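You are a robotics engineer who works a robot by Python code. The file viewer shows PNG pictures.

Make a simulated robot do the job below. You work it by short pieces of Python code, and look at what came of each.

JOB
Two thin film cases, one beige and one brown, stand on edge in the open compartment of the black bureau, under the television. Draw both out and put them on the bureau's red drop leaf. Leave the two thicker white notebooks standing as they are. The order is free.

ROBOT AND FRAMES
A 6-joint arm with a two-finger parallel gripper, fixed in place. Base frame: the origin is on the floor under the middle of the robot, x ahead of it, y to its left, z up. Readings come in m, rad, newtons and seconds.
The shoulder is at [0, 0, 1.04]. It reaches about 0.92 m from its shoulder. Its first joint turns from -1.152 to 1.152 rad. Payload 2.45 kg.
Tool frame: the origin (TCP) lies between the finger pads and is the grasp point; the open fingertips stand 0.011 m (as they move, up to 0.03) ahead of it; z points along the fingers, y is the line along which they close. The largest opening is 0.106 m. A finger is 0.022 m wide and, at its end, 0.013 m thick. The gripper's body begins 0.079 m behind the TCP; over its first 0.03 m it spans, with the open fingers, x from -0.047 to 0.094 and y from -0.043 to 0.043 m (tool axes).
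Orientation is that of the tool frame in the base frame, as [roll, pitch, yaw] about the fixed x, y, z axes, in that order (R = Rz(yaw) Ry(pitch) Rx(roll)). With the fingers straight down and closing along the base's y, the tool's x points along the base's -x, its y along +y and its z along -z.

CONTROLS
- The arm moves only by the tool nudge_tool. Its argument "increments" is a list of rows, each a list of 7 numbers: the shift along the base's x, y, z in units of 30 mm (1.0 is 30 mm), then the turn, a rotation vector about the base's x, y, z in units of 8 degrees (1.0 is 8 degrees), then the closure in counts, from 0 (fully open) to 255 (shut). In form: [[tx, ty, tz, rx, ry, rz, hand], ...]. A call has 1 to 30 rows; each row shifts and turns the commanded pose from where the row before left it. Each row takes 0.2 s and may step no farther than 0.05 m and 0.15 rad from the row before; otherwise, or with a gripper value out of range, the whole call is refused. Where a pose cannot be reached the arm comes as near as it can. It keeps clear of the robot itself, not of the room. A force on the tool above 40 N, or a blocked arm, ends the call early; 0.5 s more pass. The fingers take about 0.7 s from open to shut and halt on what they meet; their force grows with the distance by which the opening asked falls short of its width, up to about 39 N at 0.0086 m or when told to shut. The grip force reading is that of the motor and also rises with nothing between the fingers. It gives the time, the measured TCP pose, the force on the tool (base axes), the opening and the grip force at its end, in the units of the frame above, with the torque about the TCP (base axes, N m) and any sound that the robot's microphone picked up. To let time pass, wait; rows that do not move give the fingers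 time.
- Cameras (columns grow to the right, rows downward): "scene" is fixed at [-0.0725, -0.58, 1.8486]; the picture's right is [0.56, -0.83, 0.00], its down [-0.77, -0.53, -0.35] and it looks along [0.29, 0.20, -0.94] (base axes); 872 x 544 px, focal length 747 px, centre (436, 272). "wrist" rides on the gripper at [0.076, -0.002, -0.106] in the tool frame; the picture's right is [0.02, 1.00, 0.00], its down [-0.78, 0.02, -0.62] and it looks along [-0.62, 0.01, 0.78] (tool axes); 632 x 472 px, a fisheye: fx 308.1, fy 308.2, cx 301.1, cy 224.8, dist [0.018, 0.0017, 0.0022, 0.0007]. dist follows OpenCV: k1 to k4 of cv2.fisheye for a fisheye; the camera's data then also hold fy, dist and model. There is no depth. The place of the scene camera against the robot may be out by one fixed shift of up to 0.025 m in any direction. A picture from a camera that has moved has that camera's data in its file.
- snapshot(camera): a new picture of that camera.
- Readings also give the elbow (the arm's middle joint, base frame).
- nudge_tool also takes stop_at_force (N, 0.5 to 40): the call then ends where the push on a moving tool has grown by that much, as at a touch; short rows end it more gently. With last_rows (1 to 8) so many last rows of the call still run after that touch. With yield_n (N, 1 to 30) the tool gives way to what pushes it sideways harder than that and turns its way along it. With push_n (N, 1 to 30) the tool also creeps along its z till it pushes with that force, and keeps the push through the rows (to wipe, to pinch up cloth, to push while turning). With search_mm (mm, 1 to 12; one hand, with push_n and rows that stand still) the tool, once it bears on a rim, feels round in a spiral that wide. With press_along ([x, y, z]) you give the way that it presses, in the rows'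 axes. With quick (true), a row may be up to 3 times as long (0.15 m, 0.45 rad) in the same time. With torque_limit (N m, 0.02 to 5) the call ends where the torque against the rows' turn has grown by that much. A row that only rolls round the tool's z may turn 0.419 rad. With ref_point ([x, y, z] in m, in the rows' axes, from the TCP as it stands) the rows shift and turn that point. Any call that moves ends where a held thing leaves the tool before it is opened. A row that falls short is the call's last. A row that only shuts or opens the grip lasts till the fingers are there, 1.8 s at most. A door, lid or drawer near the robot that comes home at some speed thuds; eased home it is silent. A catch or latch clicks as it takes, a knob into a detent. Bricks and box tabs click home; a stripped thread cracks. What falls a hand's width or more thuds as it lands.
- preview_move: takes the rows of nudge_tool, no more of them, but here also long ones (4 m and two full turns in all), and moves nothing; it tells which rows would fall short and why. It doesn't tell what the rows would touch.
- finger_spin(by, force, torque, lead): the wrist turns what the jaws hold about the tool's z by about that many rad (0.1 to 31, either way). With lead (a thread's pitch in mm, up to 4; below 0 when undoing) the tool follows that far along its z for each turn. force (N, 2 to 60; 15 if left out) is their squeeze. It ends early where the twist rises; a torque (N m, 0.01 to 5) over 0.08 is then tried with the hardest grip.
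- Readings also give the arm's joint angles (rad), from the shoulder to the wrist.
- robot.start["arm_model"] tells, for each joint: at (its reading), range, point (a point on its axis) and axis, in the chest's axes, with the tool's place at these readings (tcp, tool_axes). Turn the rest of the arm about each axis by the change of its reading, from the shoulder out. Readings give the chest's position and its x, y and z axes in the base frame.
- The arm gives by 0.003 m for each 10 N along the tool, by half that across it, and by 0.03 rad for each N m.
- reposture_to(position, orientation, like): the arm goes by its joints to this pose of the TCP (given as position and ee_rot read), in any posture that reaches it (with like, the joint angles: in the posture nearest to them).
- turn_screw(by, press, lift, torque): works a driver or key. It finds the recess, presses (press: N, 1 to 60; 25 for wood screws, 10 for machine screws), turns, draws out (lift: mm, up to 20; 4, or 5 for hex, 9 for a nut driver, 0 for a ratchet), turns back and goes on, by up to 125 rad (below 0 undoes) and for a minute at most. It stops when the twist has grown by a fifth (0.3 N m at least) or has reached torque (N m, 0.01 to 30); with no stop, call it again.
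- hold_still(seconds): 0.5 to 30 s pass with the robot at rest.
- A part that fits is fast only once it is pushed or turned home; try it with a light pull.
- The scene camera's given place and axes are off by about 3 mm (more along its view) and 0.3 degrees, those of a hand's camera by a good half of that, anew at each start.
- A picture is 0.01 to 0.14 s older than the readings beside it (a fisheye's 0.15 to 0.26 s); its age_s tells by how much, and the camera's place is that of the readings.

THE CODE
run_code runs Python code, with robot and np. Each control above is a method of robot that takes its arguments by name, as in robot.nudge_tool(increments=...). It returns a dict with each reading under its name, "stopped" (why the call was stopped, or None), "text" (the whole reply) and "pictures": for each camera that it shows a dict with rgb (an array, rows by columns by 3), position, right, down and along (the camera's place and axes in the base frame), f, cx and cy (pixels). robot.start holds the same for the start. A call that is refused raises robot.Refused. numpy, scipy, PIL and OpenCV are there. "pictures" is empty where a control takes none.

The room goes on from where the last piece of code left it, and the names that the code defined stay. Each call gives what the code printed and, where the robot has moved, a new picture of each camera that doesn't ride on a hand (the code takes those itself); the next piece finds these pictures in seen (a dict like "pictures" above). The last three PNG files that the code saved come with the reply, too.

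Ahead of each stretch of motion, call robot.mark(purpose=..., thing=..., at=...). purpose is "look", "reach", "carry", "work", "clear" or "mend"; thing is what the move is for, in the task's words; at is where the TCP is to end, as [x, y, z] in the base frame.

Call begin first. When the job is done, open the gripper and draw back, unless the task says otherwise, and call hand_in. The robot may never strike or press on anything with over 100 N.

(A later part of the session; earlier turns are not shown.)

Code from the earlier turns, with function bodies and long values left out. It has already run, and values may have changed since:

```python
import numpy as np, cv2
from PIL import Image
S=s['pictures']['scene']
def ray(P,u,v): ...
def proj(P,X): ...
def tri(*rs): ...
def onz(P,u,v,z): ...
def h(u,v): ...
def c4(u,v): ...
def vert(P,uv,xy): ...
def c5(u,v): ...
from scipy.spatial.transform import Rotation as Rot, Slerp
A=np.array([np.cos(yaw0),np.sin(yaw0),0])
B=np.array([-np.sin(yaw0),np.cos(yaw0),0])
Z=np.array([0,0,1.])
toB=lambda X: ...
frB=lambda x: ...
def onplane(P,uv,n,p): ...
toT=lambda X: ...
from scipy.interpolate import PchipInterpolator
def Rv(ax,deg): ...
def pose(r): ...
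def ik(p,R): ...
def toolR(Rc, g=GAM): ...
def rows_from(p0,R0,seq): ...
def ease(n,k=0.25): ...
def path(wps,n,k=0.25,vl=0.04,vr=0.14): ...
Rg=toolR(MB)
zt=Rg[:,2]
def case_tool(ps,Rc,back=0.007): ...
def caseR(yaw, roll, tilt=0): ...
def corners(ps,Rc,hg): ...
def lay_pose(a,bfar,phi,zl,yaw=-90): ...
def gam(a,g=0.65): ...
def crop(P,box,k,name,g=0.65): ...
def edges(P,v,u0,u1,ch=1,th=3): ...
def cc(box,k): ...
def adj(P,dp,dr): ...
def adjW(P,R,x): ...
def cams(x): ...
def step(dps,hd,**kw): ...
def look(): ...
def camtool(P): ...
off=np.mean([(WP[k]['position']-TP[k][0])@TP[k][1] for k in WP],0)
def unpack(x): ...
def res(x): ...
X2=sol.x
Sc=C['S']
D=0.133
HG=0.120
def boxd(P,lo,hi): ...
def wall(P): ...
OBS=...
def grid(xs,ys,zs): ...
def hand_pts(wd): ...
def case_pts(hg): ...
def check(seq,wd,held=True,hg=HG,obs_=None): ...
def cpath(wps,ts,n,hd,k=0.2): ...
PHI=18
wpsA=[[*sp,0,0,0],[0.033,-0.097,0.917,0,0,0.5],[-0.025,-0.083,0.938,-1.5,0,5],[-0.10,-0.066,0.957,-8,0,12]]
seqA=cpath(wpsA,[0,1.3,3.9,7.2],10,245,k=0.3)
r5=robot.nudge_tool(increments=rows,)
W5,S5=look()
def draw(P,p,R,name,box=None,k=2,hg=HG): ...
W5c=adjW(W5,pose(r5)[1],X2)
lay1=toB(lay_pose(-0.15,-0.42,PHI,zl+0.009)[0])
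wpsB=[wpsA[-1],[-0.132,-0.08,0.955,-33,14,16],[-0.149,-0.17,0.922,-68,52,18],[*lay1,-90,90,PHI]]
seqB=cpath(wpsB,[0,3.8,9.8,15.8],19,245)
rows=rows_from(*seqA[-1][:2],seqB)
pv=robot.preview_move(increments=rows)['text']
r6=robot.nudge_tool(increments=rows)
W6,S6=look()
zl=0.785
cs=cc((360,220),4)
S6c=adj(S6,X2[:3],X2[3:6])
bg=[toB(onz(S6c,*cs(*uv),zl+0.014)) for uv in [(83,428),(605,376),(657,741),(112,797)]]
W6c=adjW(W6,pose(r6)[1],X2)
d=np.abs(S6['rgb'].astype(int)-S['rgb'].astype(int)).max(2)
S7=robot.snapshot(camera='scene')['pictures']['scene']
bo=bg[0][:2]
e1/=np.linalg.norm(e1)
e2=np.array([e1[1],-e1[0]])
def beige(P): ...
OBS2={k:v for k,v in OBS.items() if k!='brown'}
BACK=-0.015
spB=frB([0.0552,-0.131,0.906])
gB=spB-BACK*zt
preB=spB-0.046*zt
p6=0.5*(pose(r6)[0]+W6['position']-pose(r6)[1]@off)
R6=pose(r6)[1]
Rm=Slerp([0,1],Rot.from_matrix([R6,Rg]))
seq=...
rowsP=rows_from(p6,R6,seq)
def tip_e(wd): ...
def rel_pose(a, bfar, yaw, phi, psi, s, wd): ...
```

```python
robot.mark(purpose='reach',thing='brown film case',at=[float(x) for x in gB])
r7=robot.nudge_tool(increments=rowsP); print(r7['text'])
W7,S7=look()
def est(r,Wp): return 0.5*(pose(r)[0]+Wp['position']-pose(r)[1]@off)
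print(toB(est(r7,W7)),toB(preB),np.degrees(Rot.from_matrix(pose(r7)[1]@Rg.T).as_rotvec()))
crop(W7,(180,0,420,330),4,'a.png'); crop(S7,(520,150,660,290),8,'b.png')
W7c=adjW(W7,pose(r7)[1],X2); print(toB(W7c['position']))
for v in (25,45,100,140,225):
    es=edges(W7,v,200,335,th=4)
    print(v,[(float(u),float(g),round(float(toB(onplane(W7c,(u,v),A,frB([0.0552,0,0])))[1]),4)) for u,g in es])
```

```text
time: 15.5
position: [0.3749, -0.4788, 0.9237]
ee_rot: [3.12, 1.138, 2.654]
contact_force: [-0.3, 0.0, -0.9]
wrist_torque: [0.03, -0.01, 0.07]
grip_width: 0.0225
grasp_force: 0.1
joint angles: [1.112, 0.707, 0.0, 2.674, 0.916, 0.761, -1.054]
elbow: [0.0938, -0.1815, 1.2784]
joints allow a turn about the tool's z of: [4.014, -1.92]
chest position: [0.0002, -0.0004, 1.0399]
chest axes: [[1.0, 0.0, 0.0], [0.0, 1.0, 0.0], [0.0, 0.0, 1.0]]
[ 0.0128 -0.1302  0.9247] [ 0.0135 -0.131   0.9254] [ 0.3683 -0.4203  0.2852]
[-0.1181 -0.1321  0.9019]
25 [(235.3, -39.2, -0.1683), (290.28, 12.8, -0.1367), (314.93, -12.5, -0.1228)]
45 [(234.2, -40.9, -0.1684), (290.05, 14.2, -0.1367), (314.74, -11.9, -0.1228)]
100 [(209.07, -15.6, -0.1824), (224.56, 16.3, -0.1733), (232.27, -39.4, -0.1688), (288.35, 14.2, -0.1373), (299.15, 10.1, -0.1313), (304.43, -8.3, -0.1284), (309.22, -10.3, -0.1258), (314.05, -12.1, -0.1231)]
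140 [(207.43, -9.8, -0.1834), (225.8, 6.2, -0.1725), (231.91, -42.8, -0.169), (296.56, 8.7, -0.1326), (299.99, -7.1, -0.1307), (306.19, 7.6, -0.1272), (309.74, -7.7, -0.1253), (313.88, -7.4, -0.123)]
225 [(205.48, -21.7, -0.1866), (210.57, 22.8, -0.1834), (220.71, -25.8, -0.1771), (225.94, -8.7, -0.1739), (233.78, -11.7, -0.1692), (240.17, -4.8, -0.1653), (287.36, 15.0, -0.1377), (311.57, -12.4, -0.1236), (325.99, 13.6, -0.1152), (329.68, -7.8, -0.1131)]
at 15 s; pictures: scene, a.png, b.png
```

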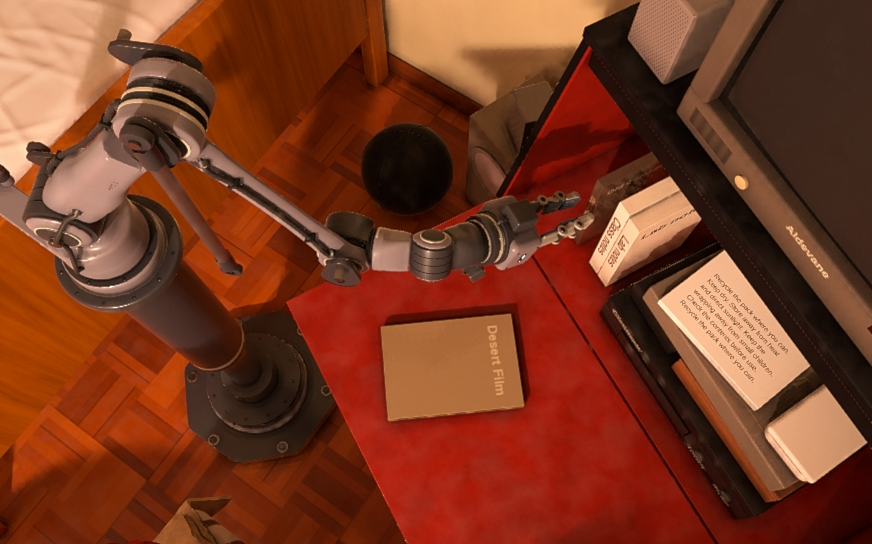

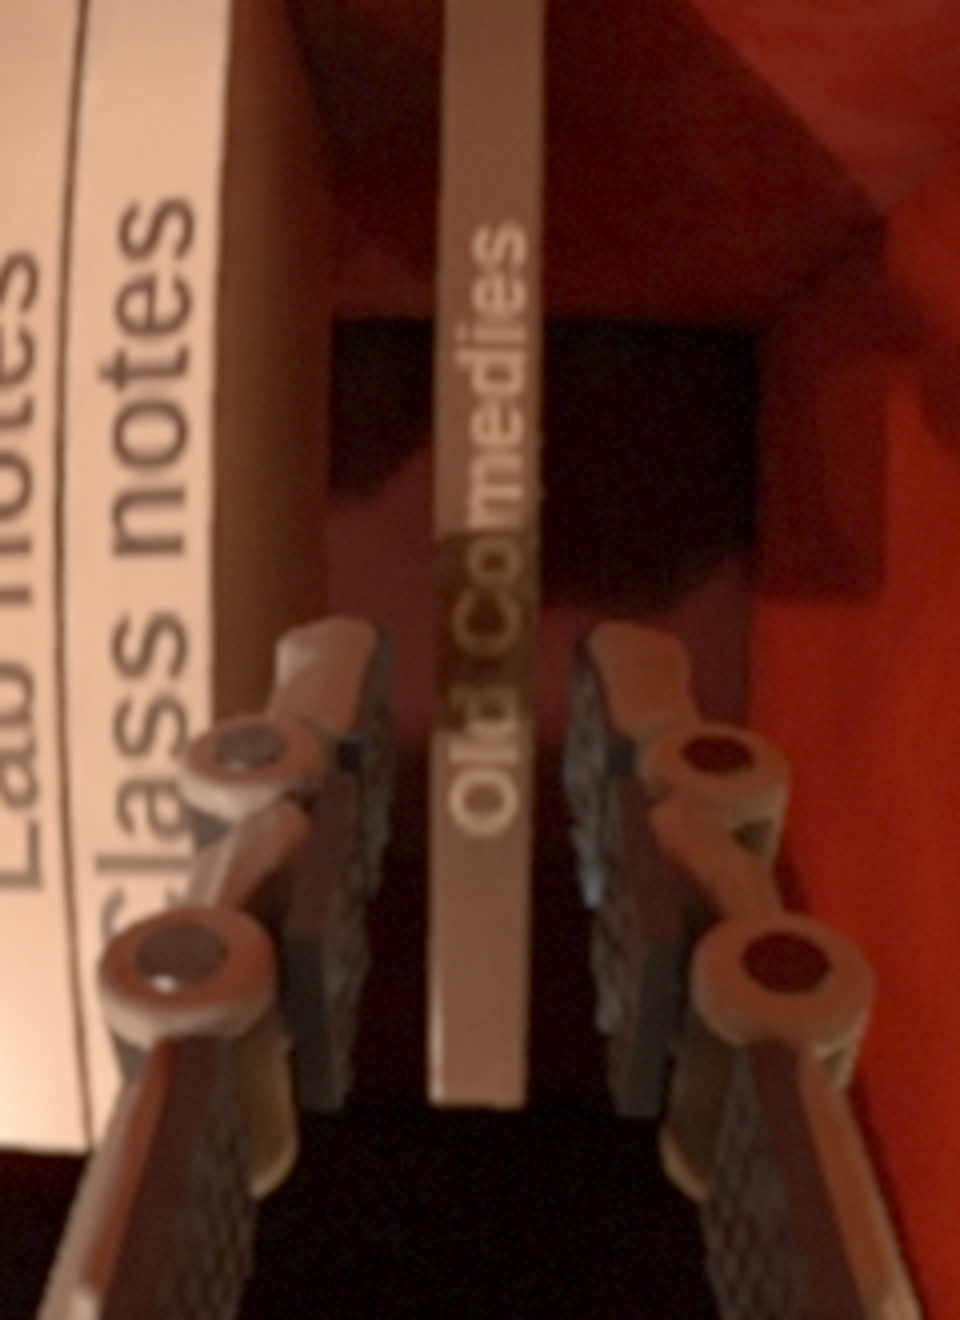

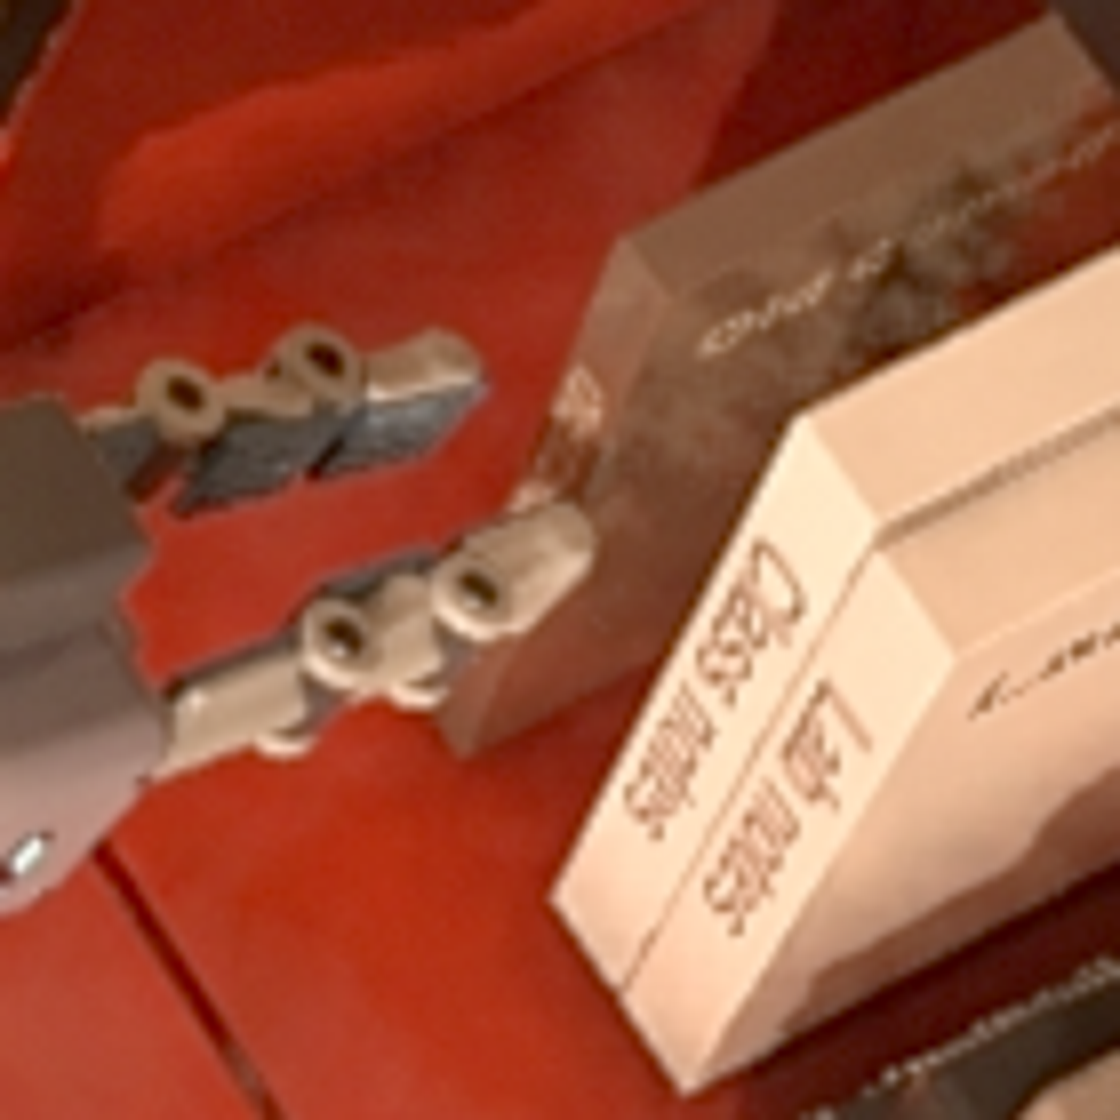

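```python
f=np.diff(np.r_[0,ease(6,0.3)])
r8=step([zt*0.061*k for k in f]+[0*B]*4,[200]*6+[215,235,255,255]); print(r8['text'])
W8,S8=look()
print(toB(est(r8,W8)),toB(gB),np.degrees(Rot.from_matrix(pose(r8)[1]@Rg.T).as_rotvec()))
crop(W8,(180,0,420,380),3,'a.png'); crop(S8,(520,150,660,290),8,'b.png')
```

```text
time: 18.6
position: [0.426, -0.503, 0.8983]
ee_rot: [3.121, 1.139, 2.657]
contact_force: [-0.6, -0.5, 0.4]
mean force: [-0.17, 0.0, 0.23]
wrist_torque: [0.0, 0.01, -0.01]
grip_width: 0.0138
grasp_force: 39.0
joint angles: [1.038, 0.859, 0.0, 2.634, 0.866, 0.703, -0.986]
elbow: [0.1218, -0.2061, 1.2458]
joints allow a turn about the tool's z of: [4.014, -1.92]
chest position: [0.0002, -0.0004, 1.0399]
chest axes: [[1.0, 0.0, 0.0], [0.0, 1.0, 0.0], [0.0, 0.0, 1.0]]
[ 0.0683 -0.1283  0.8985] [ 0.0688 -0.131   0.8997] [ 0.3207 -0.4593  0.4053]
at 19 s; pictures: scene, a.png, b.png
```

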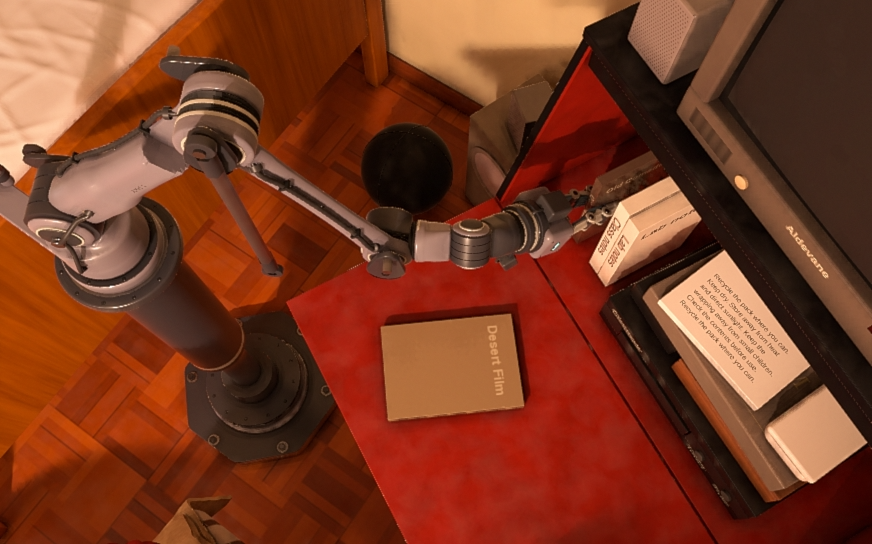

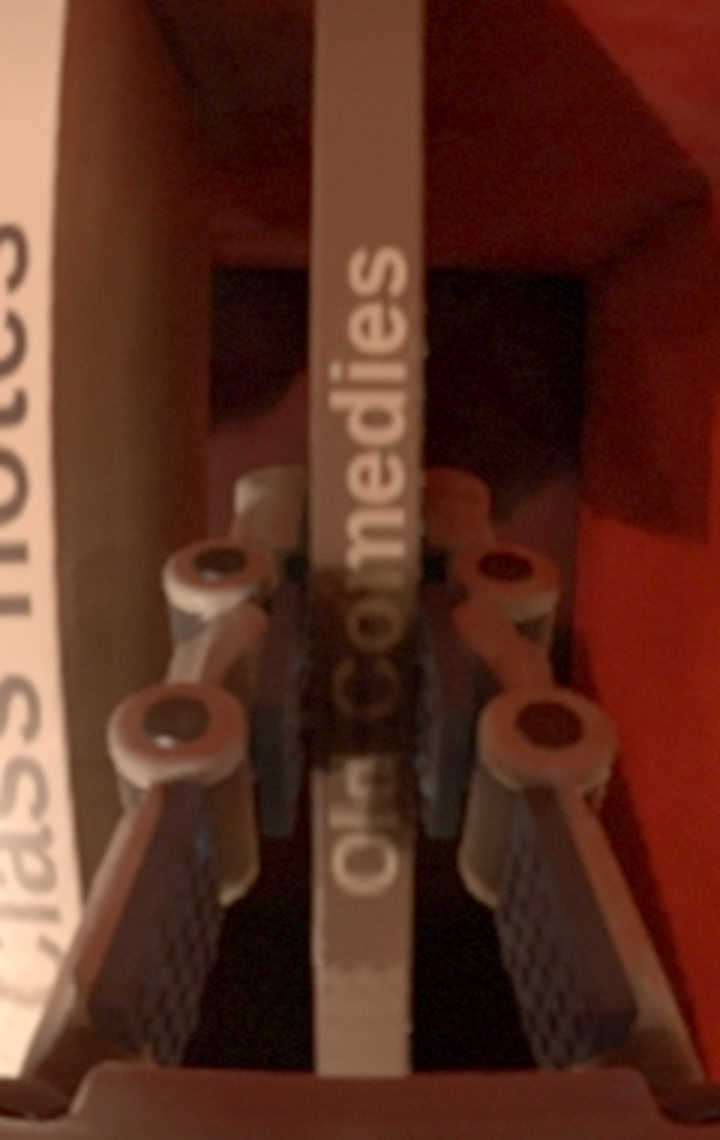

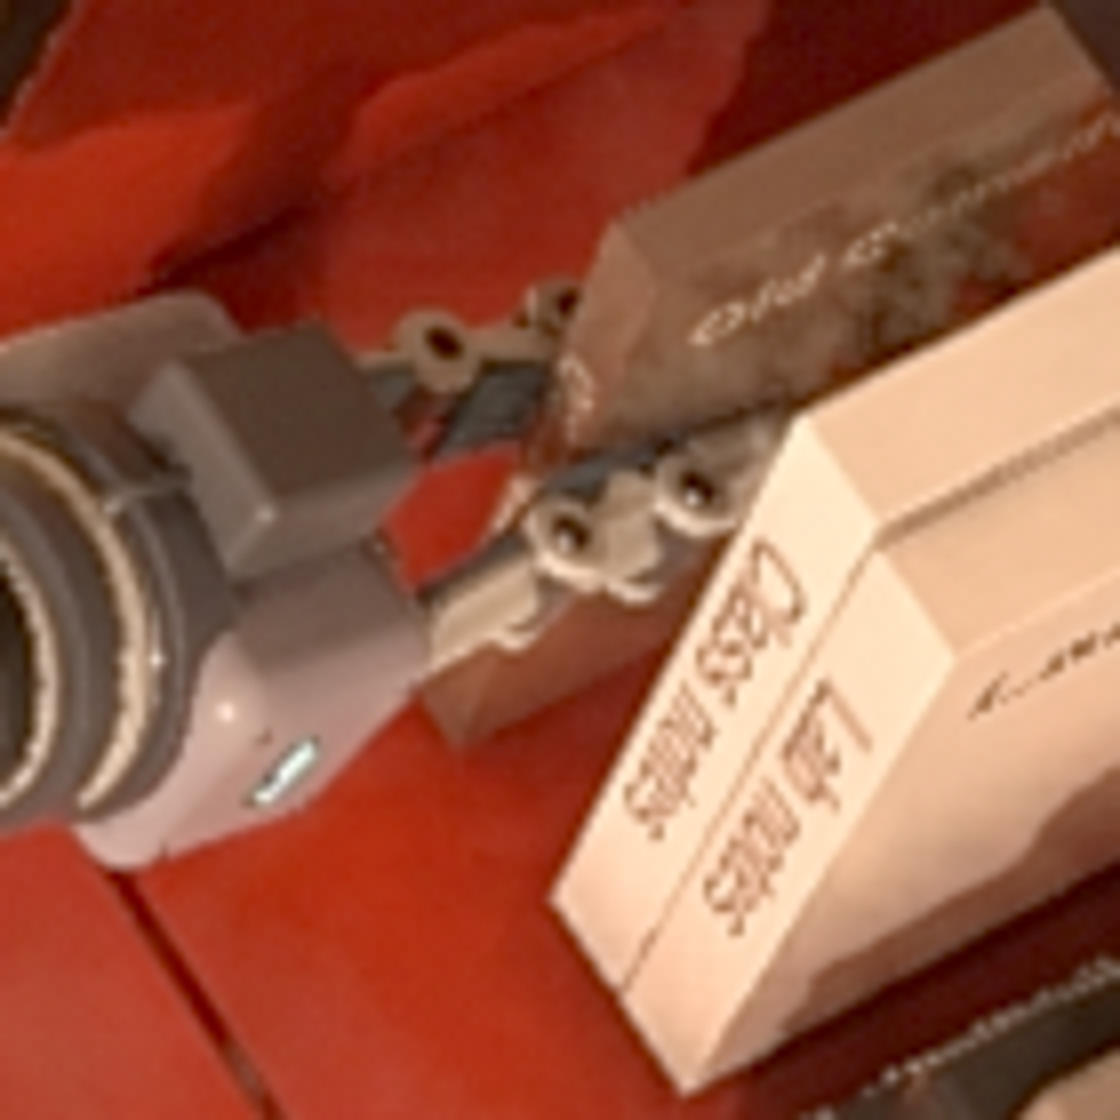

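```python
HG=0.120
pg=est(r8,W8); sp=toB(pg+BACK*zt); print(sp)
LA,LB,LY,PHI=-0.117,-0.487,-85,25
wpsA=[[*sp,0,0,0],[0.033,-0.125,0.918,0,0,0.5],[-0.03,-0.10,0.950,-3,0,7],[-0.115,-0.078,0.985,-11,0,16]]
seqA=cpath(wpsA,[0,1.3,4.1,7.6],12,255,k=0.3)
check(seqA,0.014,obs_=OBS2)
lay2=toB(lay_pose(LA,LB,PHI,zl+0.012,LY)[0]); print(lay2)
wpsB=[wpsA[-1],[-0.14,-0.105,0.99,-33,14,20],[-0.14,-0.21,0.965,-63,52,24],[-0.131,-0.32,0.905,-81,83,25],[*lay2,LY,90,PHI]]
seqB=cpath(wpsB,[0,4.2,10,15,17.5],23,255)
check(seqB,0.014,obs_=OBS2)
rows=rows_from(pg,Rg,seqA); pv=robot.preview_move(increments=rows)['text']; print(pv)
print(robot.preview_move(increments=rows_from(pg,Rg,seqA+seqB[::1])[:30])['text'])
```

```text
[ 0.0547 -0.1283  0.9048]
 0 [ 0.065 -0.128  0.901] q[ 1.04  0.84  2.63  0.85  0.7  -0.98] hand notes:13 | case notes:33 leaf:2
 1 [ 0.057 -0.127  0.905] q[ 1.05  0.82  2.64  0.86  0.71 -0.99] hand notes:14 | case notes:34 leaf:6
 2 [ 0.045 -0.125  0.912] q[ 1.05  0.77  2.65  0.85  0.72 -0.99] hand notes:17 | case notes:36 leaf:13
 3 [ 0.028 -0.119  0.921] q[ 1.06  0.71  2.65  0.83  0.73 -0.97] hand notes:29 | case notes:41 leaf:19
 4 [ 0.009 -0.111  0.93 ] q[ 1.06  0.63  2.64  0.77  0.74 -0.91] hand notes:38 | case notes:47 leaf:24
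 5 [-0.01  -0.103  0.939] q[ 1.05  0.54  2.63  0.7   0.74 -0.85] hand  | case notes:52 leaf:28
 6 [-0.029 -0.097  0.947] q[ 1.05  0.46  2.61  0.64  0.75 -0.8 ] hand  | case notes:56 leaf:33
 7 [-0.049 -0.092  0.955] q[ 1.05  0.37  2.59  0.58  0.76 -0.74] hand  | case notes:57 top:59 leaf:37
 8 [-0.069 -0.087  0.963] q[ 1.05  0.29  2.55  0.52  0.77 -0.67] hand  | case notes:58 top:59 leaf:41
 9 [-0.086 -0.083  0.969] q[ 1.05  0.21  2.52  0.46  0.78 -0.61] hand  | case notes:59 leaf:45
10 [-0.098 -0.081  0.973] q[ 1.05  0.16  2.49  0.42  0.79 -0.57] hand  | case leaf:47
11 [-0.104 -0.08   0.975] q[ 1.05  0.13  2.47  0.41  0.79 -0.55] hand  | case leaf:48
[-0.1272 -0.3699  0.8596]
 0 [-0.106 -0.081  0.976] q[ 1.04  0.12  2.47  0.37  0.79 -0.51] hand  | case leaf:48
 1 [-0.11  -0.083  0.977] q[ 1.02  0.1   2.46  0.31  0.77 -0.45] hand  | case leaf:49
 2 [-0.115 -0.086  0.978] q[ 1.    0.08  2.45  0.2   0.76 -0.35] hand  | case notes:59 leaf:49
 3 [-0.122 -0.092  0.979] q[ 0.98  0.06  2.43  0.07  0.75 -0.22] hand  | case notes:58 leaf:49
 4 [-0.128 -0.1    0.98 ] q[ 0.95  0.05  2.42 -0.09  0.76 -0.09] hand  | case notes:58 leaf:49 beige:52
 5 [-0.131 -0.109  0.98 ] q[ 0.91  0.06  2.41 -0.23  0.79  0.04] hand  | case notes:58 leaf:48 beige:39
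 6 [-0.132 -0.119  0.979] q[ 0.89  0.09  2.41 -0.37  0.84  0.14] hand  | case notes:59 leaf:49 beige:34
 7 [-0.134 -0.132  0.977] q[ 0.86  0.13  2.41 -0.49  0.9   0.21] hand  | case leaf:48 beige:33
 8 [-0.135 -0.148  0.974] q[ 0.85  0.19  2.42 -0.59  0.97  0.25] hand  | case player:58 leaf:48 beige:33
 9 [-0.136 -0.166  0.97 ] q[ 0.85  0.26  2.43 -0.68  1.05  0.25] hand  | case player:50 leaf:49 beige:34
10 [-0.137 -0.186  0.966] q[ 0.86  0.34  2.44 -0.76  1.11  0.23] hand  | case player:52 leaf:50 beige:35
11 [-0.139 -0.205  0.961] q[ 0.87  0.42  2.45 -0.82  1.17  0.2 ] hand  | case player:56 leaf:52 beige:38
12 [-0.14  -0.224  0.955] q[ 0.88  0.49  2.46 -0.87  1.23  0.15] hand  | case leaf:54 beige:52
13 [-0.14  -0.243  0.949] q[ 0.89  0.57  2.46 -0.93  1.27  0.1 ] hand  | case leaf:55
14 [-0.14  -0.262  0.94 ] q[ 0.91  0.66  2.47 -0.98  1.32  0.04] hand  | case leaf:55
15 [-0.139 -0.283  0.929] q[ 0.93  0.75  2.47 -1.03  1.35 -0.02] hand  | case player:60 leaf:55
16 [-0.137 -0.303  0.918] q[ 0.95  0.84  2.47 -1.07  1.38 -0.09] hand  | case player:57 leaf:52
17 [-0.136 -0.323  0.905] q[ 0.98  0.92  2.46 -1.1   1.4  -0.14] hand  | case player:59 leaf:48
18 [-0.135 -0.342  0.892] q[ 1.    1.    2.45 -1.13  1.4  -0.19] hand  | case leaf:41
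19 [-0.134 -0.358  0.878] q[ 1.02  1.07  2.44 -1.15  1.4  -0.22] hand  | case leaf:31
20 [-0.133 -0.37   0.867] q[ 1.03  1.13  2.43 -1.16  1.4  -0.25] hand  | case leaf:23
21 [-0.133 -0.378  0.858] q[ 1.04  1.17  2.43 -1.17  1.4  -0.26] hand  | case leaf:16
22 [-0.132 -0.383  0.854] q[ 1.05  1.19  2.42 -1.17  1.4  -0.27] hand leaf:37 | case leaf:12
every row is in reach
every row is in reach
at 19 s; pictures: scene
```

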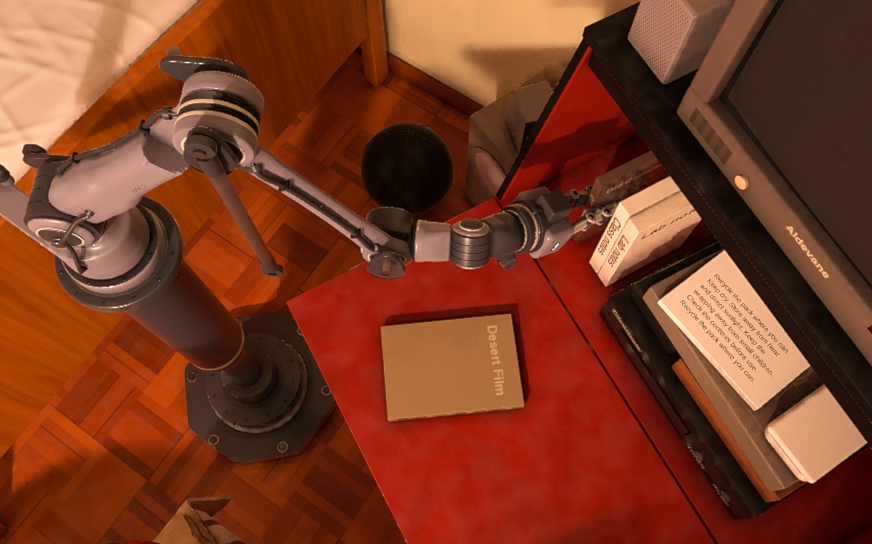

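```python
robot.mark(purpose='carry',thing='brown film case',at=[float(x) for x in case_tool(*lay_pose(LA,LB,PHI,zl,LY),BACK)[0]])
r9=robot.nudge_tool(increments=rows); print(r9['text'])
W9,S9=look()
print(toB(est(r9,W9)),toB(seqA[-1][0]))
draw(adj(S9,X2[:3],X2[3:6]),est(r9,W9),pose(r9)[1],'b.png',(400,120,680,340),4)
Image.fromarray(np.hstack([gam(W8['rgb'])[0:380,240:360],gam(W9['rgb'])[0:380,240:360]])).resize((720,1140),Image.BICUBIC).save('a.png')
```

```text
time: 21.4
position: [0.2933, -0.3838, 0.9748]
ee_rot: [3.135, 0.863, 2.473]
contact_force: [-0.3, -0.4, -1.2]
wrist_torque: [0.0, 0.07, 0.01]
grip_width: 0.0138
grasp_force: 38.5
joint angles: [1.056, 0.14, 0.0, 2.478, 0.422, 0.796, -0.564]
elbow: [0.0213, -0.0391, 1.3499]
joints allow a turn about the tool's z of: [3.491, -2.443]
chest position: [0.0002, -0.0004, 1.0399]
chest axes: [[1.0, 0.0, 0.0], [0.0, 1.0, 0.0], [0.0, 0.0, 1.0]]
[-0.1033 -0.0832  0.975 ] [-0.1039 -0.0802  0.9752]
at 21 s; pictures: scene, b.png, a.png
```

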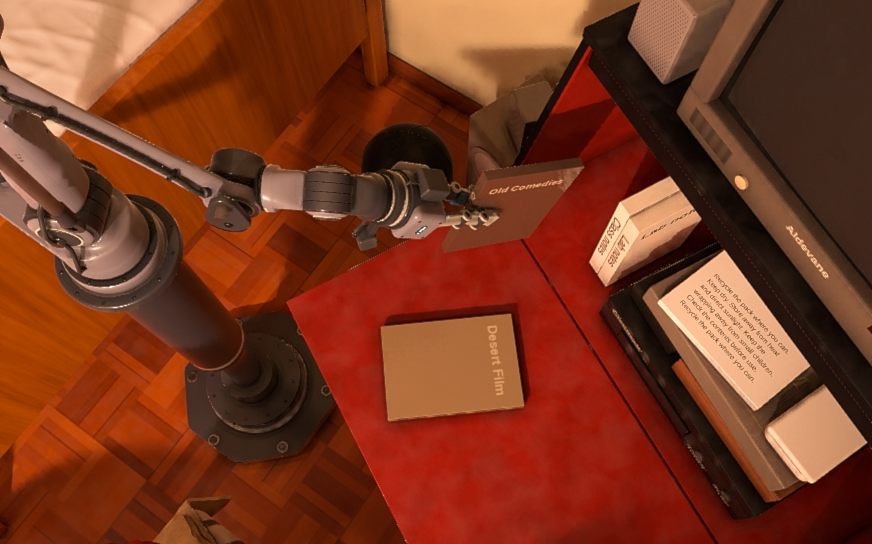

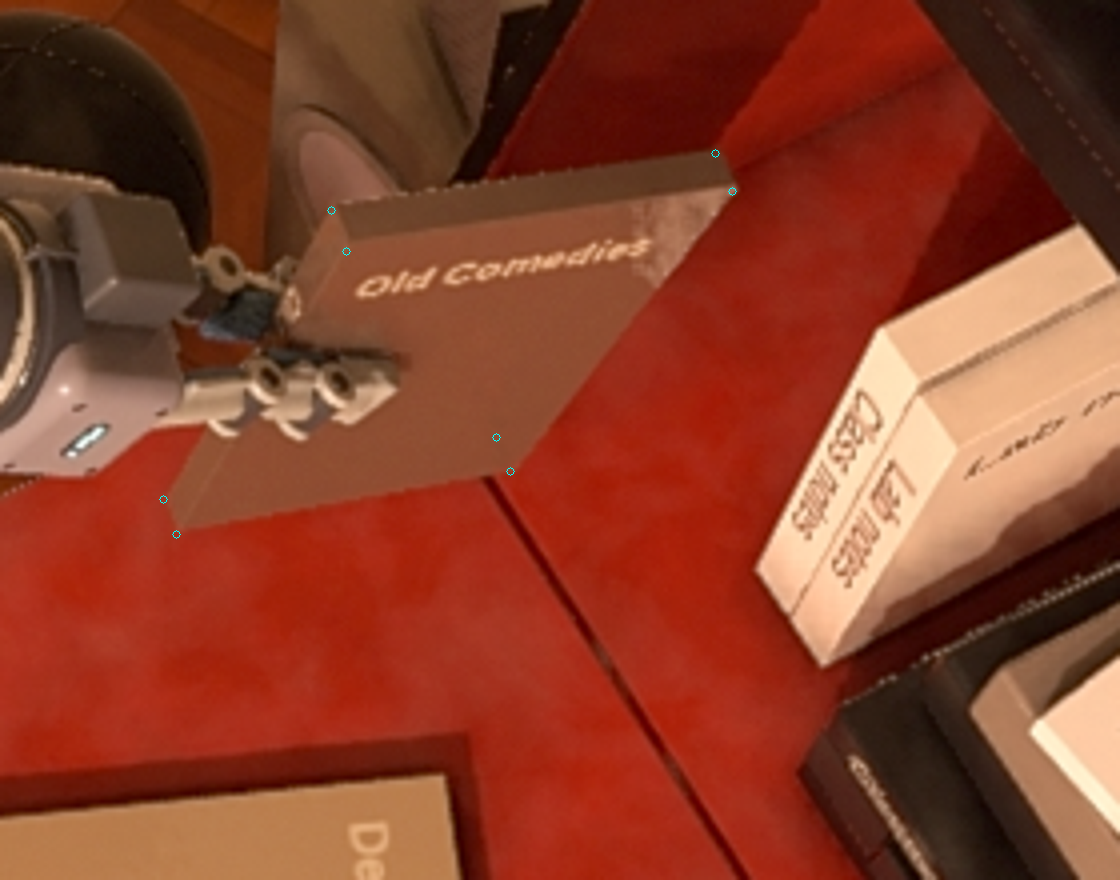

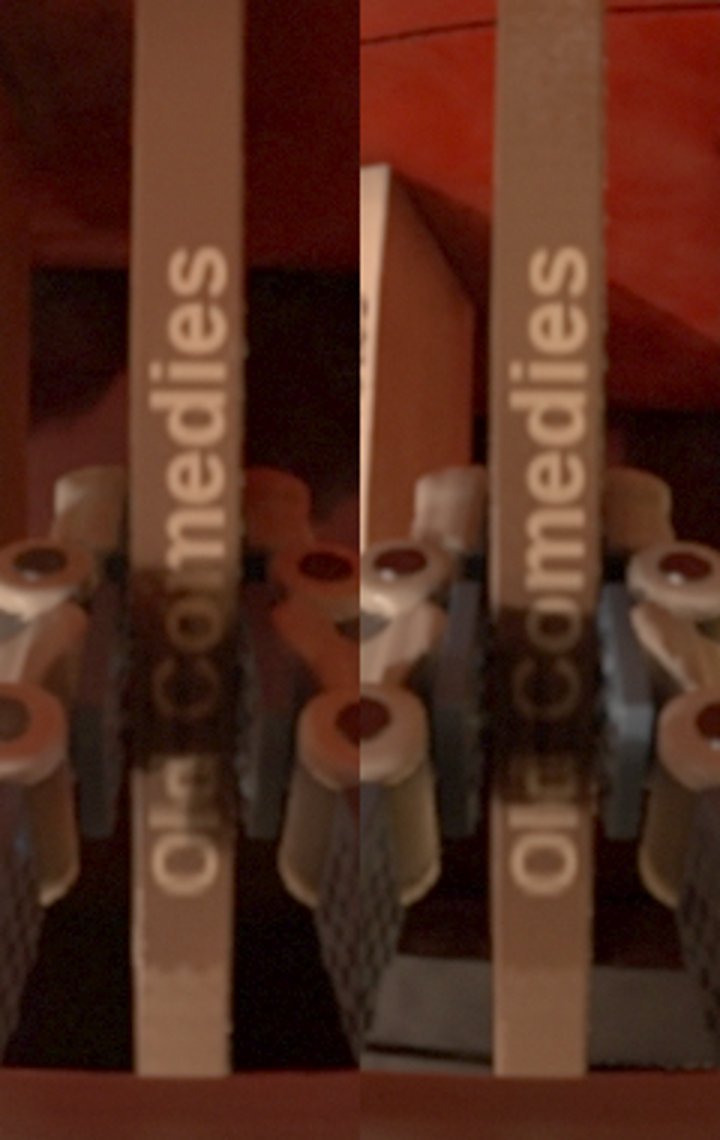

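```python
rows=rows_from(*seqA[-1][:2],seqB); pv=robot.preview_move(increments=rows)['text']; print(pv)
assert 'every row' in pv
r10=robot.nudge_tool(increments=rows); print(r10['text'])
W10,S10=look()
print(toB(est(r10,W10)),toB(seqB[-1][0]),np.degrees(Rot.from_matrix(pose(r10)[1]@seqB[-1][1].T).as_rotvec()))
draw(adj(S10,X2[:3],X2[3:6]),est(r10,W10),pose(r10)[1],'b.png',(440,200,760,540),3)
draw(W10,est(r10,W10),pose(r10)[1],'a.png')
```

```text
every row is in reach
time: 26.3
position: [0.1294, -0.6392, 0.8523]
ee_rot: [-1.98, -0.17, 2.36]
contact_force: [-0.2, -0.6, -0.8]
wrist_torque: [0.05, -0.02, -0.02]
grip_width: 0.0138
grasp_force: 38.8
joint angles: [1.052, 1.187, 0.0, 2.421, -1.162, 1.391, -0.264]
elbow: [0.1418, -0.2514, 1.1569]
joints allow a turn about the tool's z of: [3.142, -2.618]
chest position: [0.0002, -0.0004, 1.0399]
chest axes: [[1.0, 0.0, 0.0], [0.0, 1.0, 0.0], [0.0, 0.0, 1.0]]
[-0.132  -0.3844  0.8535] [-0.1325 -0.3827  0.8538] [-0.0132 -0.7609  0.1347]
at 26 s; pictures: scene, b.png, a.png
```

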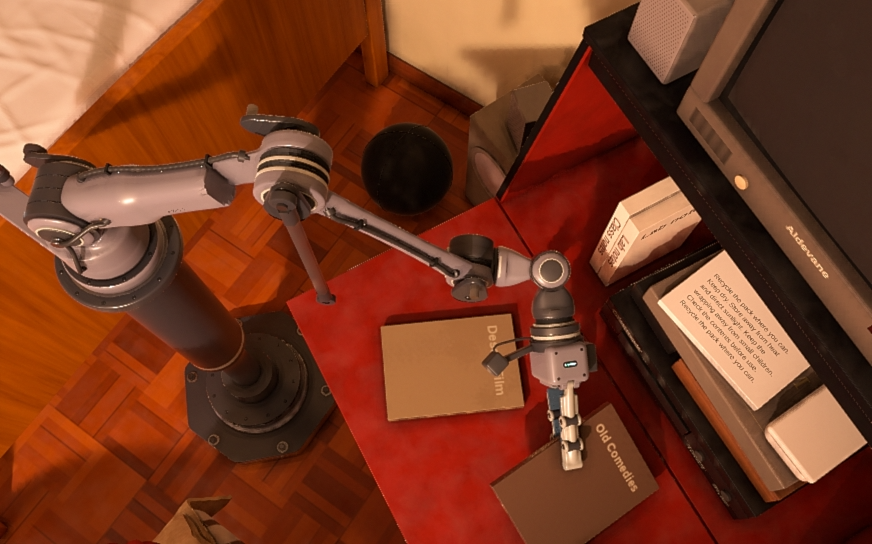

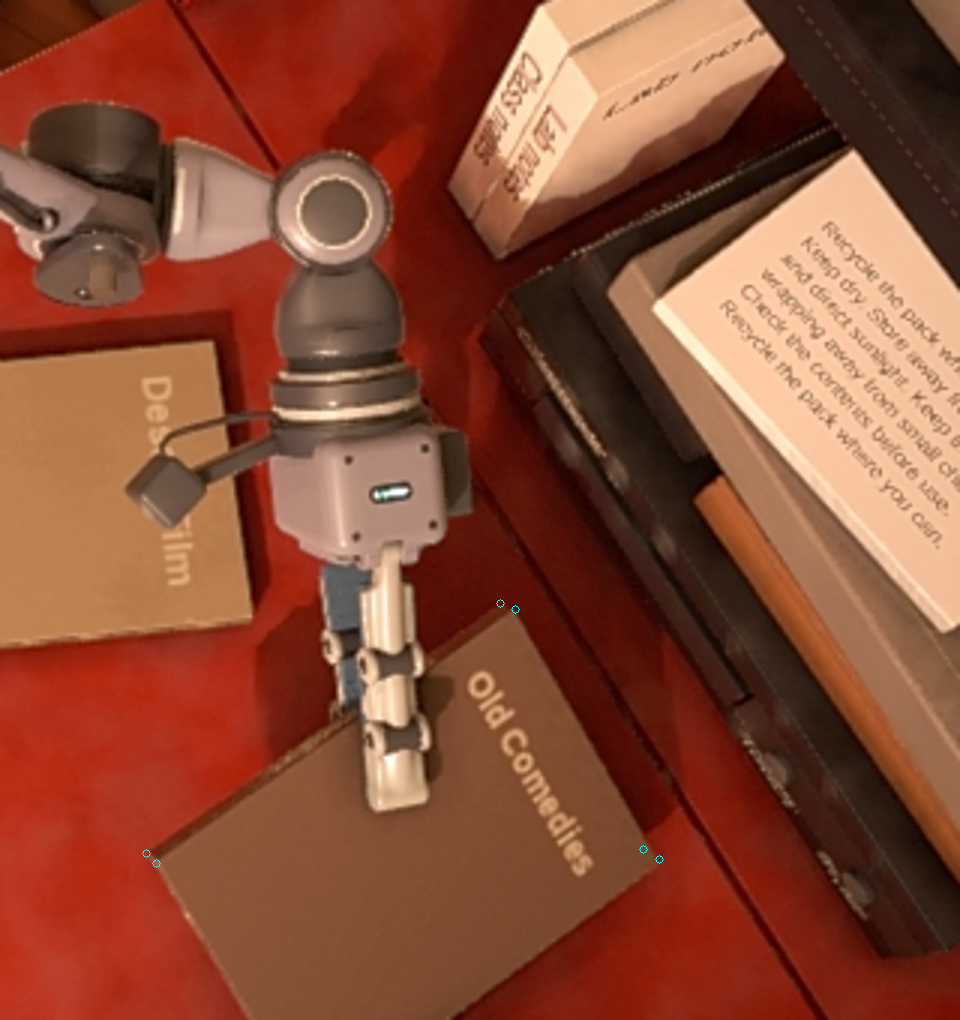

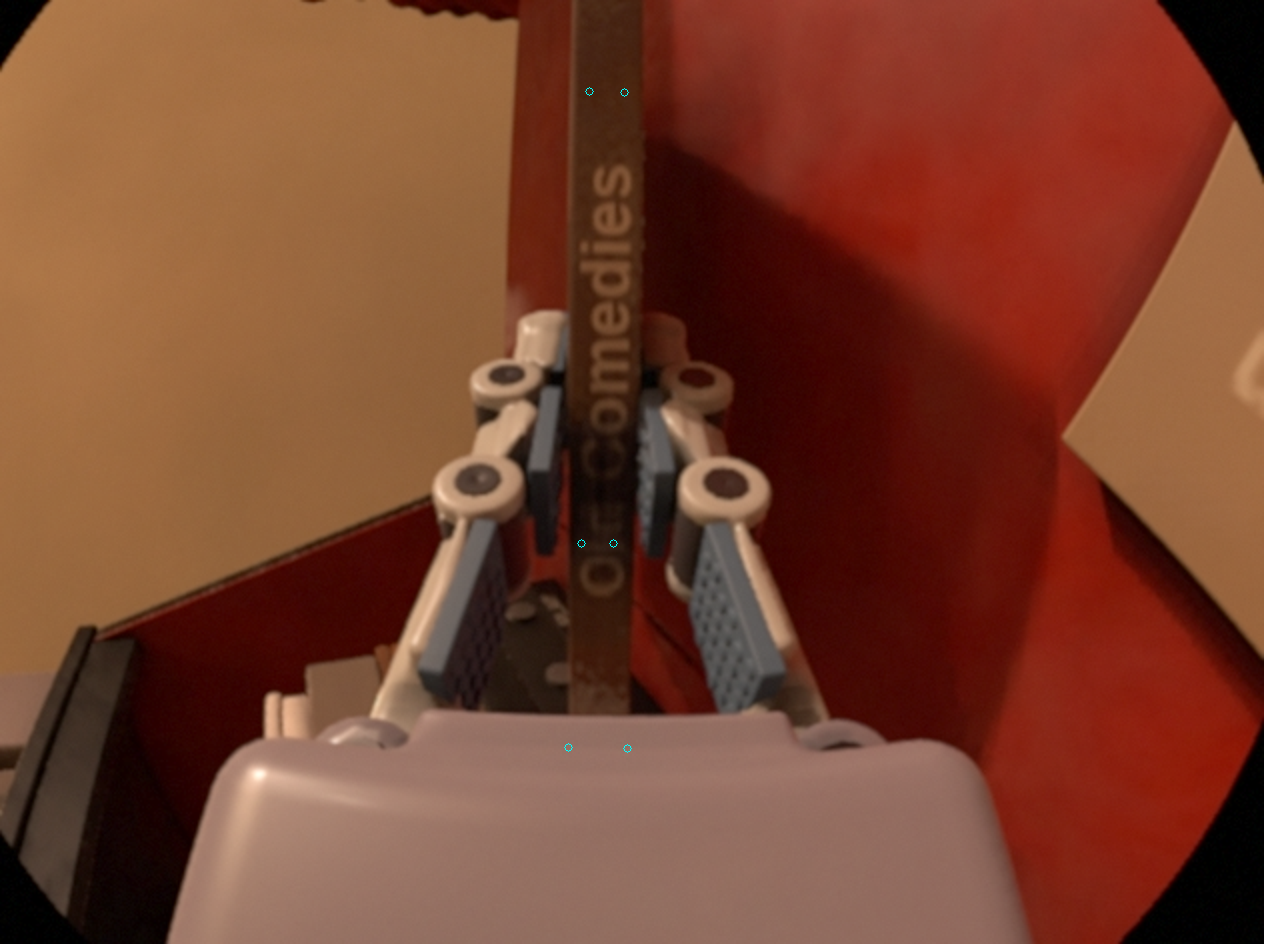

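```python
r11=step([-A*0.003-Z*0.003,-A*0.002-Z*0.003]+[-Z*0.002]*6,[255]*8,stop_at_force=1.5); print(r11['text'])
W11,S11=look()
p11=est(r11,W11); R11=pose(r11)[1]
Rc=R11@toolR(np.eye(3)).T; cn=toB(corners(p11+BACK*R11[:,2],Rc,HG)); print(toB(p11)); print(cn)
draw(adj(S11,X2[:3],X2[3:6]),p11,R11,'b.png',(460,340,720,544),4)
```

```text
time: 28.2
position: [0.1251, -0.637, 0.8419]
ee_rot: [-1.968, -0.172, 2.357]
contact_force: [0.2, -1.0, 0.1]
wrist_torque: [-0.09, 0.06, 0.04]
grip_width: 0.0138
grasp_force: 38.7
joint angles: [1.056, 1.206, 0.0, 2.456, -1.171, 1.386, -0.264]
elbow: [0.1456, -0.2537, 1.1502]
joints allow a turn about the tool's z of: [3.142, -2.618]
chest position: [0.0002, -0.0004, 1.0399]
chest axes: [[1.0, 0.0, 0.0], [0.0, 1.0, 0.0], [0.0, 0.0, 1.0]]
stopped in row 7: the force on the tool changed by as much as was asked; the commanded pose now lies on the row's line, as far along as the tool got
[-0.1378 -0.3847  0.8426]
[[-0.2519 -0.3853  0.854 ]
 [-0.0627 -0.3685  0.8551]
 [-0.2524 -0.3795  0.8413]
 [-0.0631 -0.3627  0.8424]
 [-0.2409 -0.5057  0.7984]
 [-0.0516 -0.4888  0.7995]
 [-0.2413 -0.4998  0.7857]
 [-0.0521 -0.483   0.7868]]
at 28 s; pictures: scene, b.png
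```

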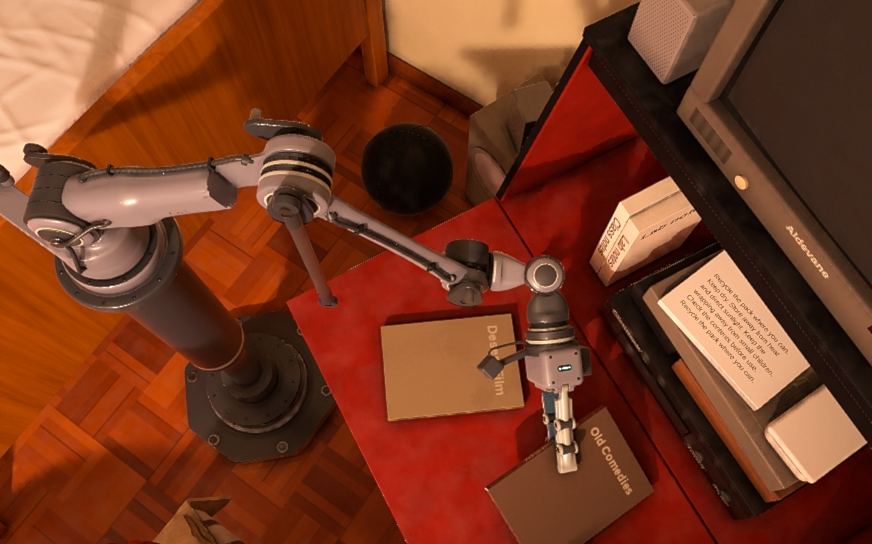

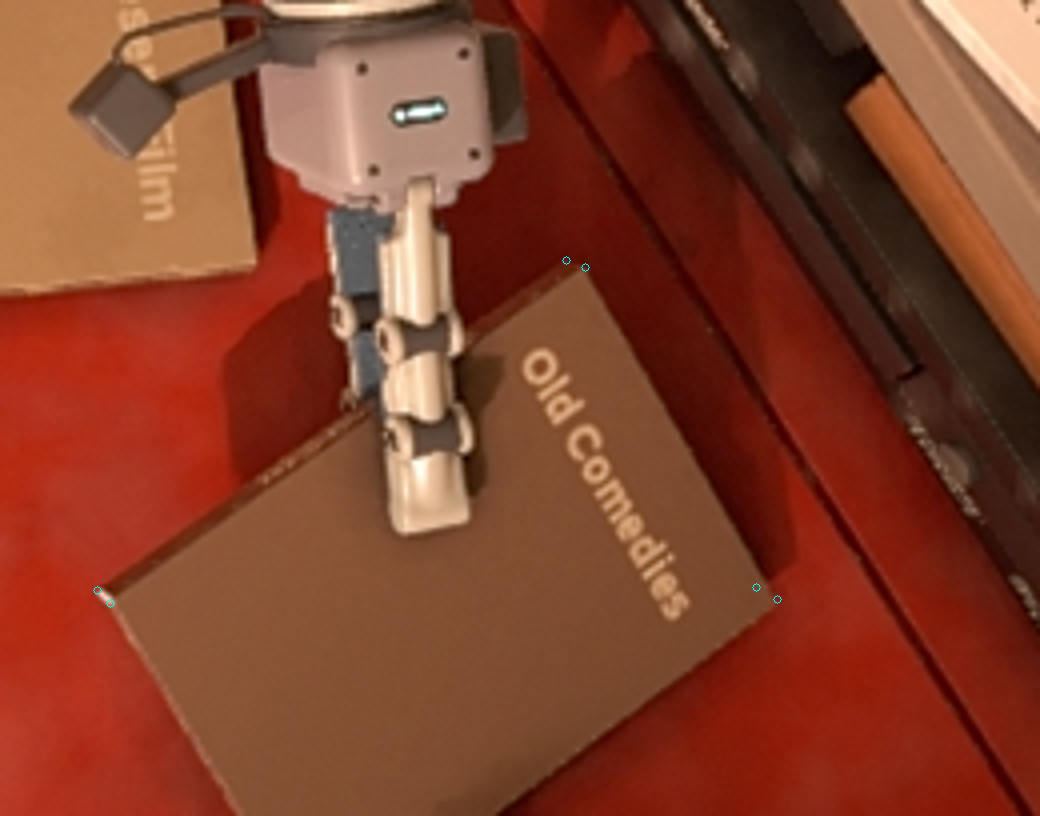

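```python
zl=0.786
WD=0.05; HD=round(255*(1-WD/0.1058))
uh=caseR(LY,0,0)[:,0]; vh=caseR(LY,90,0)[:,2]
tip0=p11+R11[:,2]*tip_e(WD)+R11[:,1]*WD/2; print('tip after opening',toB(tip0),'lowest',tip0[2]-0.013*np.cos(np.radians(25))-0.002-zl)
def tip_pose(back,clear,psi,wd):
    R=Rv(-vh,psi-25)@R11; s_,c_=np.sin(np.radians(psi)),np.cos(np.radians(psi))
    t=tip0-uh*back; t[2]=zl+clear+0.013*c_+0.0047*s_
    return t-R[:,2]*tip_e(wd)-R[:,1]*wd/2,R,round(255*(1-wd/0.1058))
c0=tip0[2]-0.013*np.cos(np.radians(25))-0.0047*np.sin(np.radians(25))-zl
K=np.array([[0,c0,25,WD],[0.006,c0-0.001,35,0.06],[0.018,0.006,46,0.066],[0.036,0.004,52,0.066],[0.056,0.0045,54,0.066]])
V=PchipInterpolator([0,2,4.4,7,10],K)(np.clip(ease(12,0.2),0,1)*10)
seqR=[(p11,R11,HD)]+[tip_pose(*v) for v in V]
check(seqR,None,False,obs_=OBS2)
# where the near edge would ride on the pad, far edge fixed
hinge=frB(0.5*(cn[6]+cn[7])); 
for p,R,hd in seqR:
    wd=0.1058*(1-hd/255); t=p+R[:,2]*tip_e(wd)+R[:,1]*wd/2; tu=p+R[:,2]*tip_e(wd)-R[:,1]*wd/2
    ph=np.radians(np.linspace(0,35,351)); E=hinge-D*np.cos(ph)[:,None]*uh+D*np.sin(ph)[:,None]*Z
    i=np.argmin(np.abs((E-t)@R[:,1])); dz=R[:,2]-vh*(R[:,2]@vh); dz/=np.linalg.norm(dz)
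    n=np.cos(ph[i])*Z+np.sin(ph[i])*uh
    print(round(np.degrees(ph[i]),1),'s',round((t-E[i])@dz,4),'upper gap',round((tu-hinge)@n-0.014-0.003,4))
rows=rows_from(p11,R11,seqR); print(robot.preview_move(increments=rows)['text'])
```

```text
tip after opening [-0.1484 -0.3987  0.809 ] lowest 0.009262074738070614
 0 [-0.138 -0.385  0.843] q[ 1.06  1.21  2.45 -1.17  1.39 -0.26] hand leaf:9 beige:27
 1 [-0.138 -0.383  0.843] q[ 1.05  1.22  2.47 -1.2   1.38 -0.24] hand leaf:9 beige:25
 2 [-0.139 -0.38   0.843] q[ 1.04  1.24  2.5  -1.26  1.38 -0.2 ] hand leaf:9 beige:21
 3 [-0.139 -0.375  0.843] q[ 1.03  1.27  2.54 -1.34  1.38 -0.15] hand leaf:8 beige:15
 4 [-0.14  -0.369  0.842] q[ 1.01  1.31  2.58 -1.42  1.38 -0.09] hand leaf:5 beige:11
 5 [-0.141 -0.361  0.84 ] q[ 1.    1.35  2.62 -1.49  1.39 -0.05] hand leaf:1 beige:3
 6 [-0.142 -0.354  0.837] q[ 0.99  1.38  2.64 -1.54  1.4  -0.01] hand leaf:-1 beige:-4
 7 [-0.142 -0.345  0.835] q[ 0.97  1.41  2.67 -1.58  1.42  0.01] hand leaf:-4 beige:-10
 8 [-0.143 -0.337  0.834] q[ 0.96  1.43  2.69 -1.6   1.43  0.03] hand leaf:-7 beige:-14
 9 [-0.144 -0.33   0.833] q[ 0.95  1.43  2.7  -1.62  1.44  0.03] hand leaf:-8 beige:-17
10 [-0.144 -0.323  0.833] q[ 0.94  1.44  2.72 -1.63  1.45  0.04] hand leaf:-9 beige:-19
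11 [-0.145 -0.318  0.833] q[ 0.93  1.44  2.73 -1.64  1.46  0.04] hand leaf:-9 beige:-19
12 [-0.145 -0.316  0.833] q[ 0.93  1.43  2.73 -1.64  1.46  0.04] hand leaf:-9 beige:-19
16.9 s 0.0381 upper gap 0.0275
16.2 s 0.0373 upper gap 0.0305
14.7 s 0.0352 upper gap 0.0361
12.7 s 0.0319 upper gap 0.0422
10.7 s 0.0279 upper gap 0.047
8.9 s 0.023 upper gap 0.0503
7.8 s 0.0175 upper gap 0.0503
6.9 s 0.0108 upper gap 0.0499
6.6 s 0.0039 upper gap 0.0488
6.7 s -0.0027 upper gap 0.0475
6.9 s -0.0093 upper gap 0.0461
7.2 s -0.0144 upper gap 0.0447
7.3 s -0.0167 upper gap 0.0443
every row is in reach
at 28 s; pictures: scene
```

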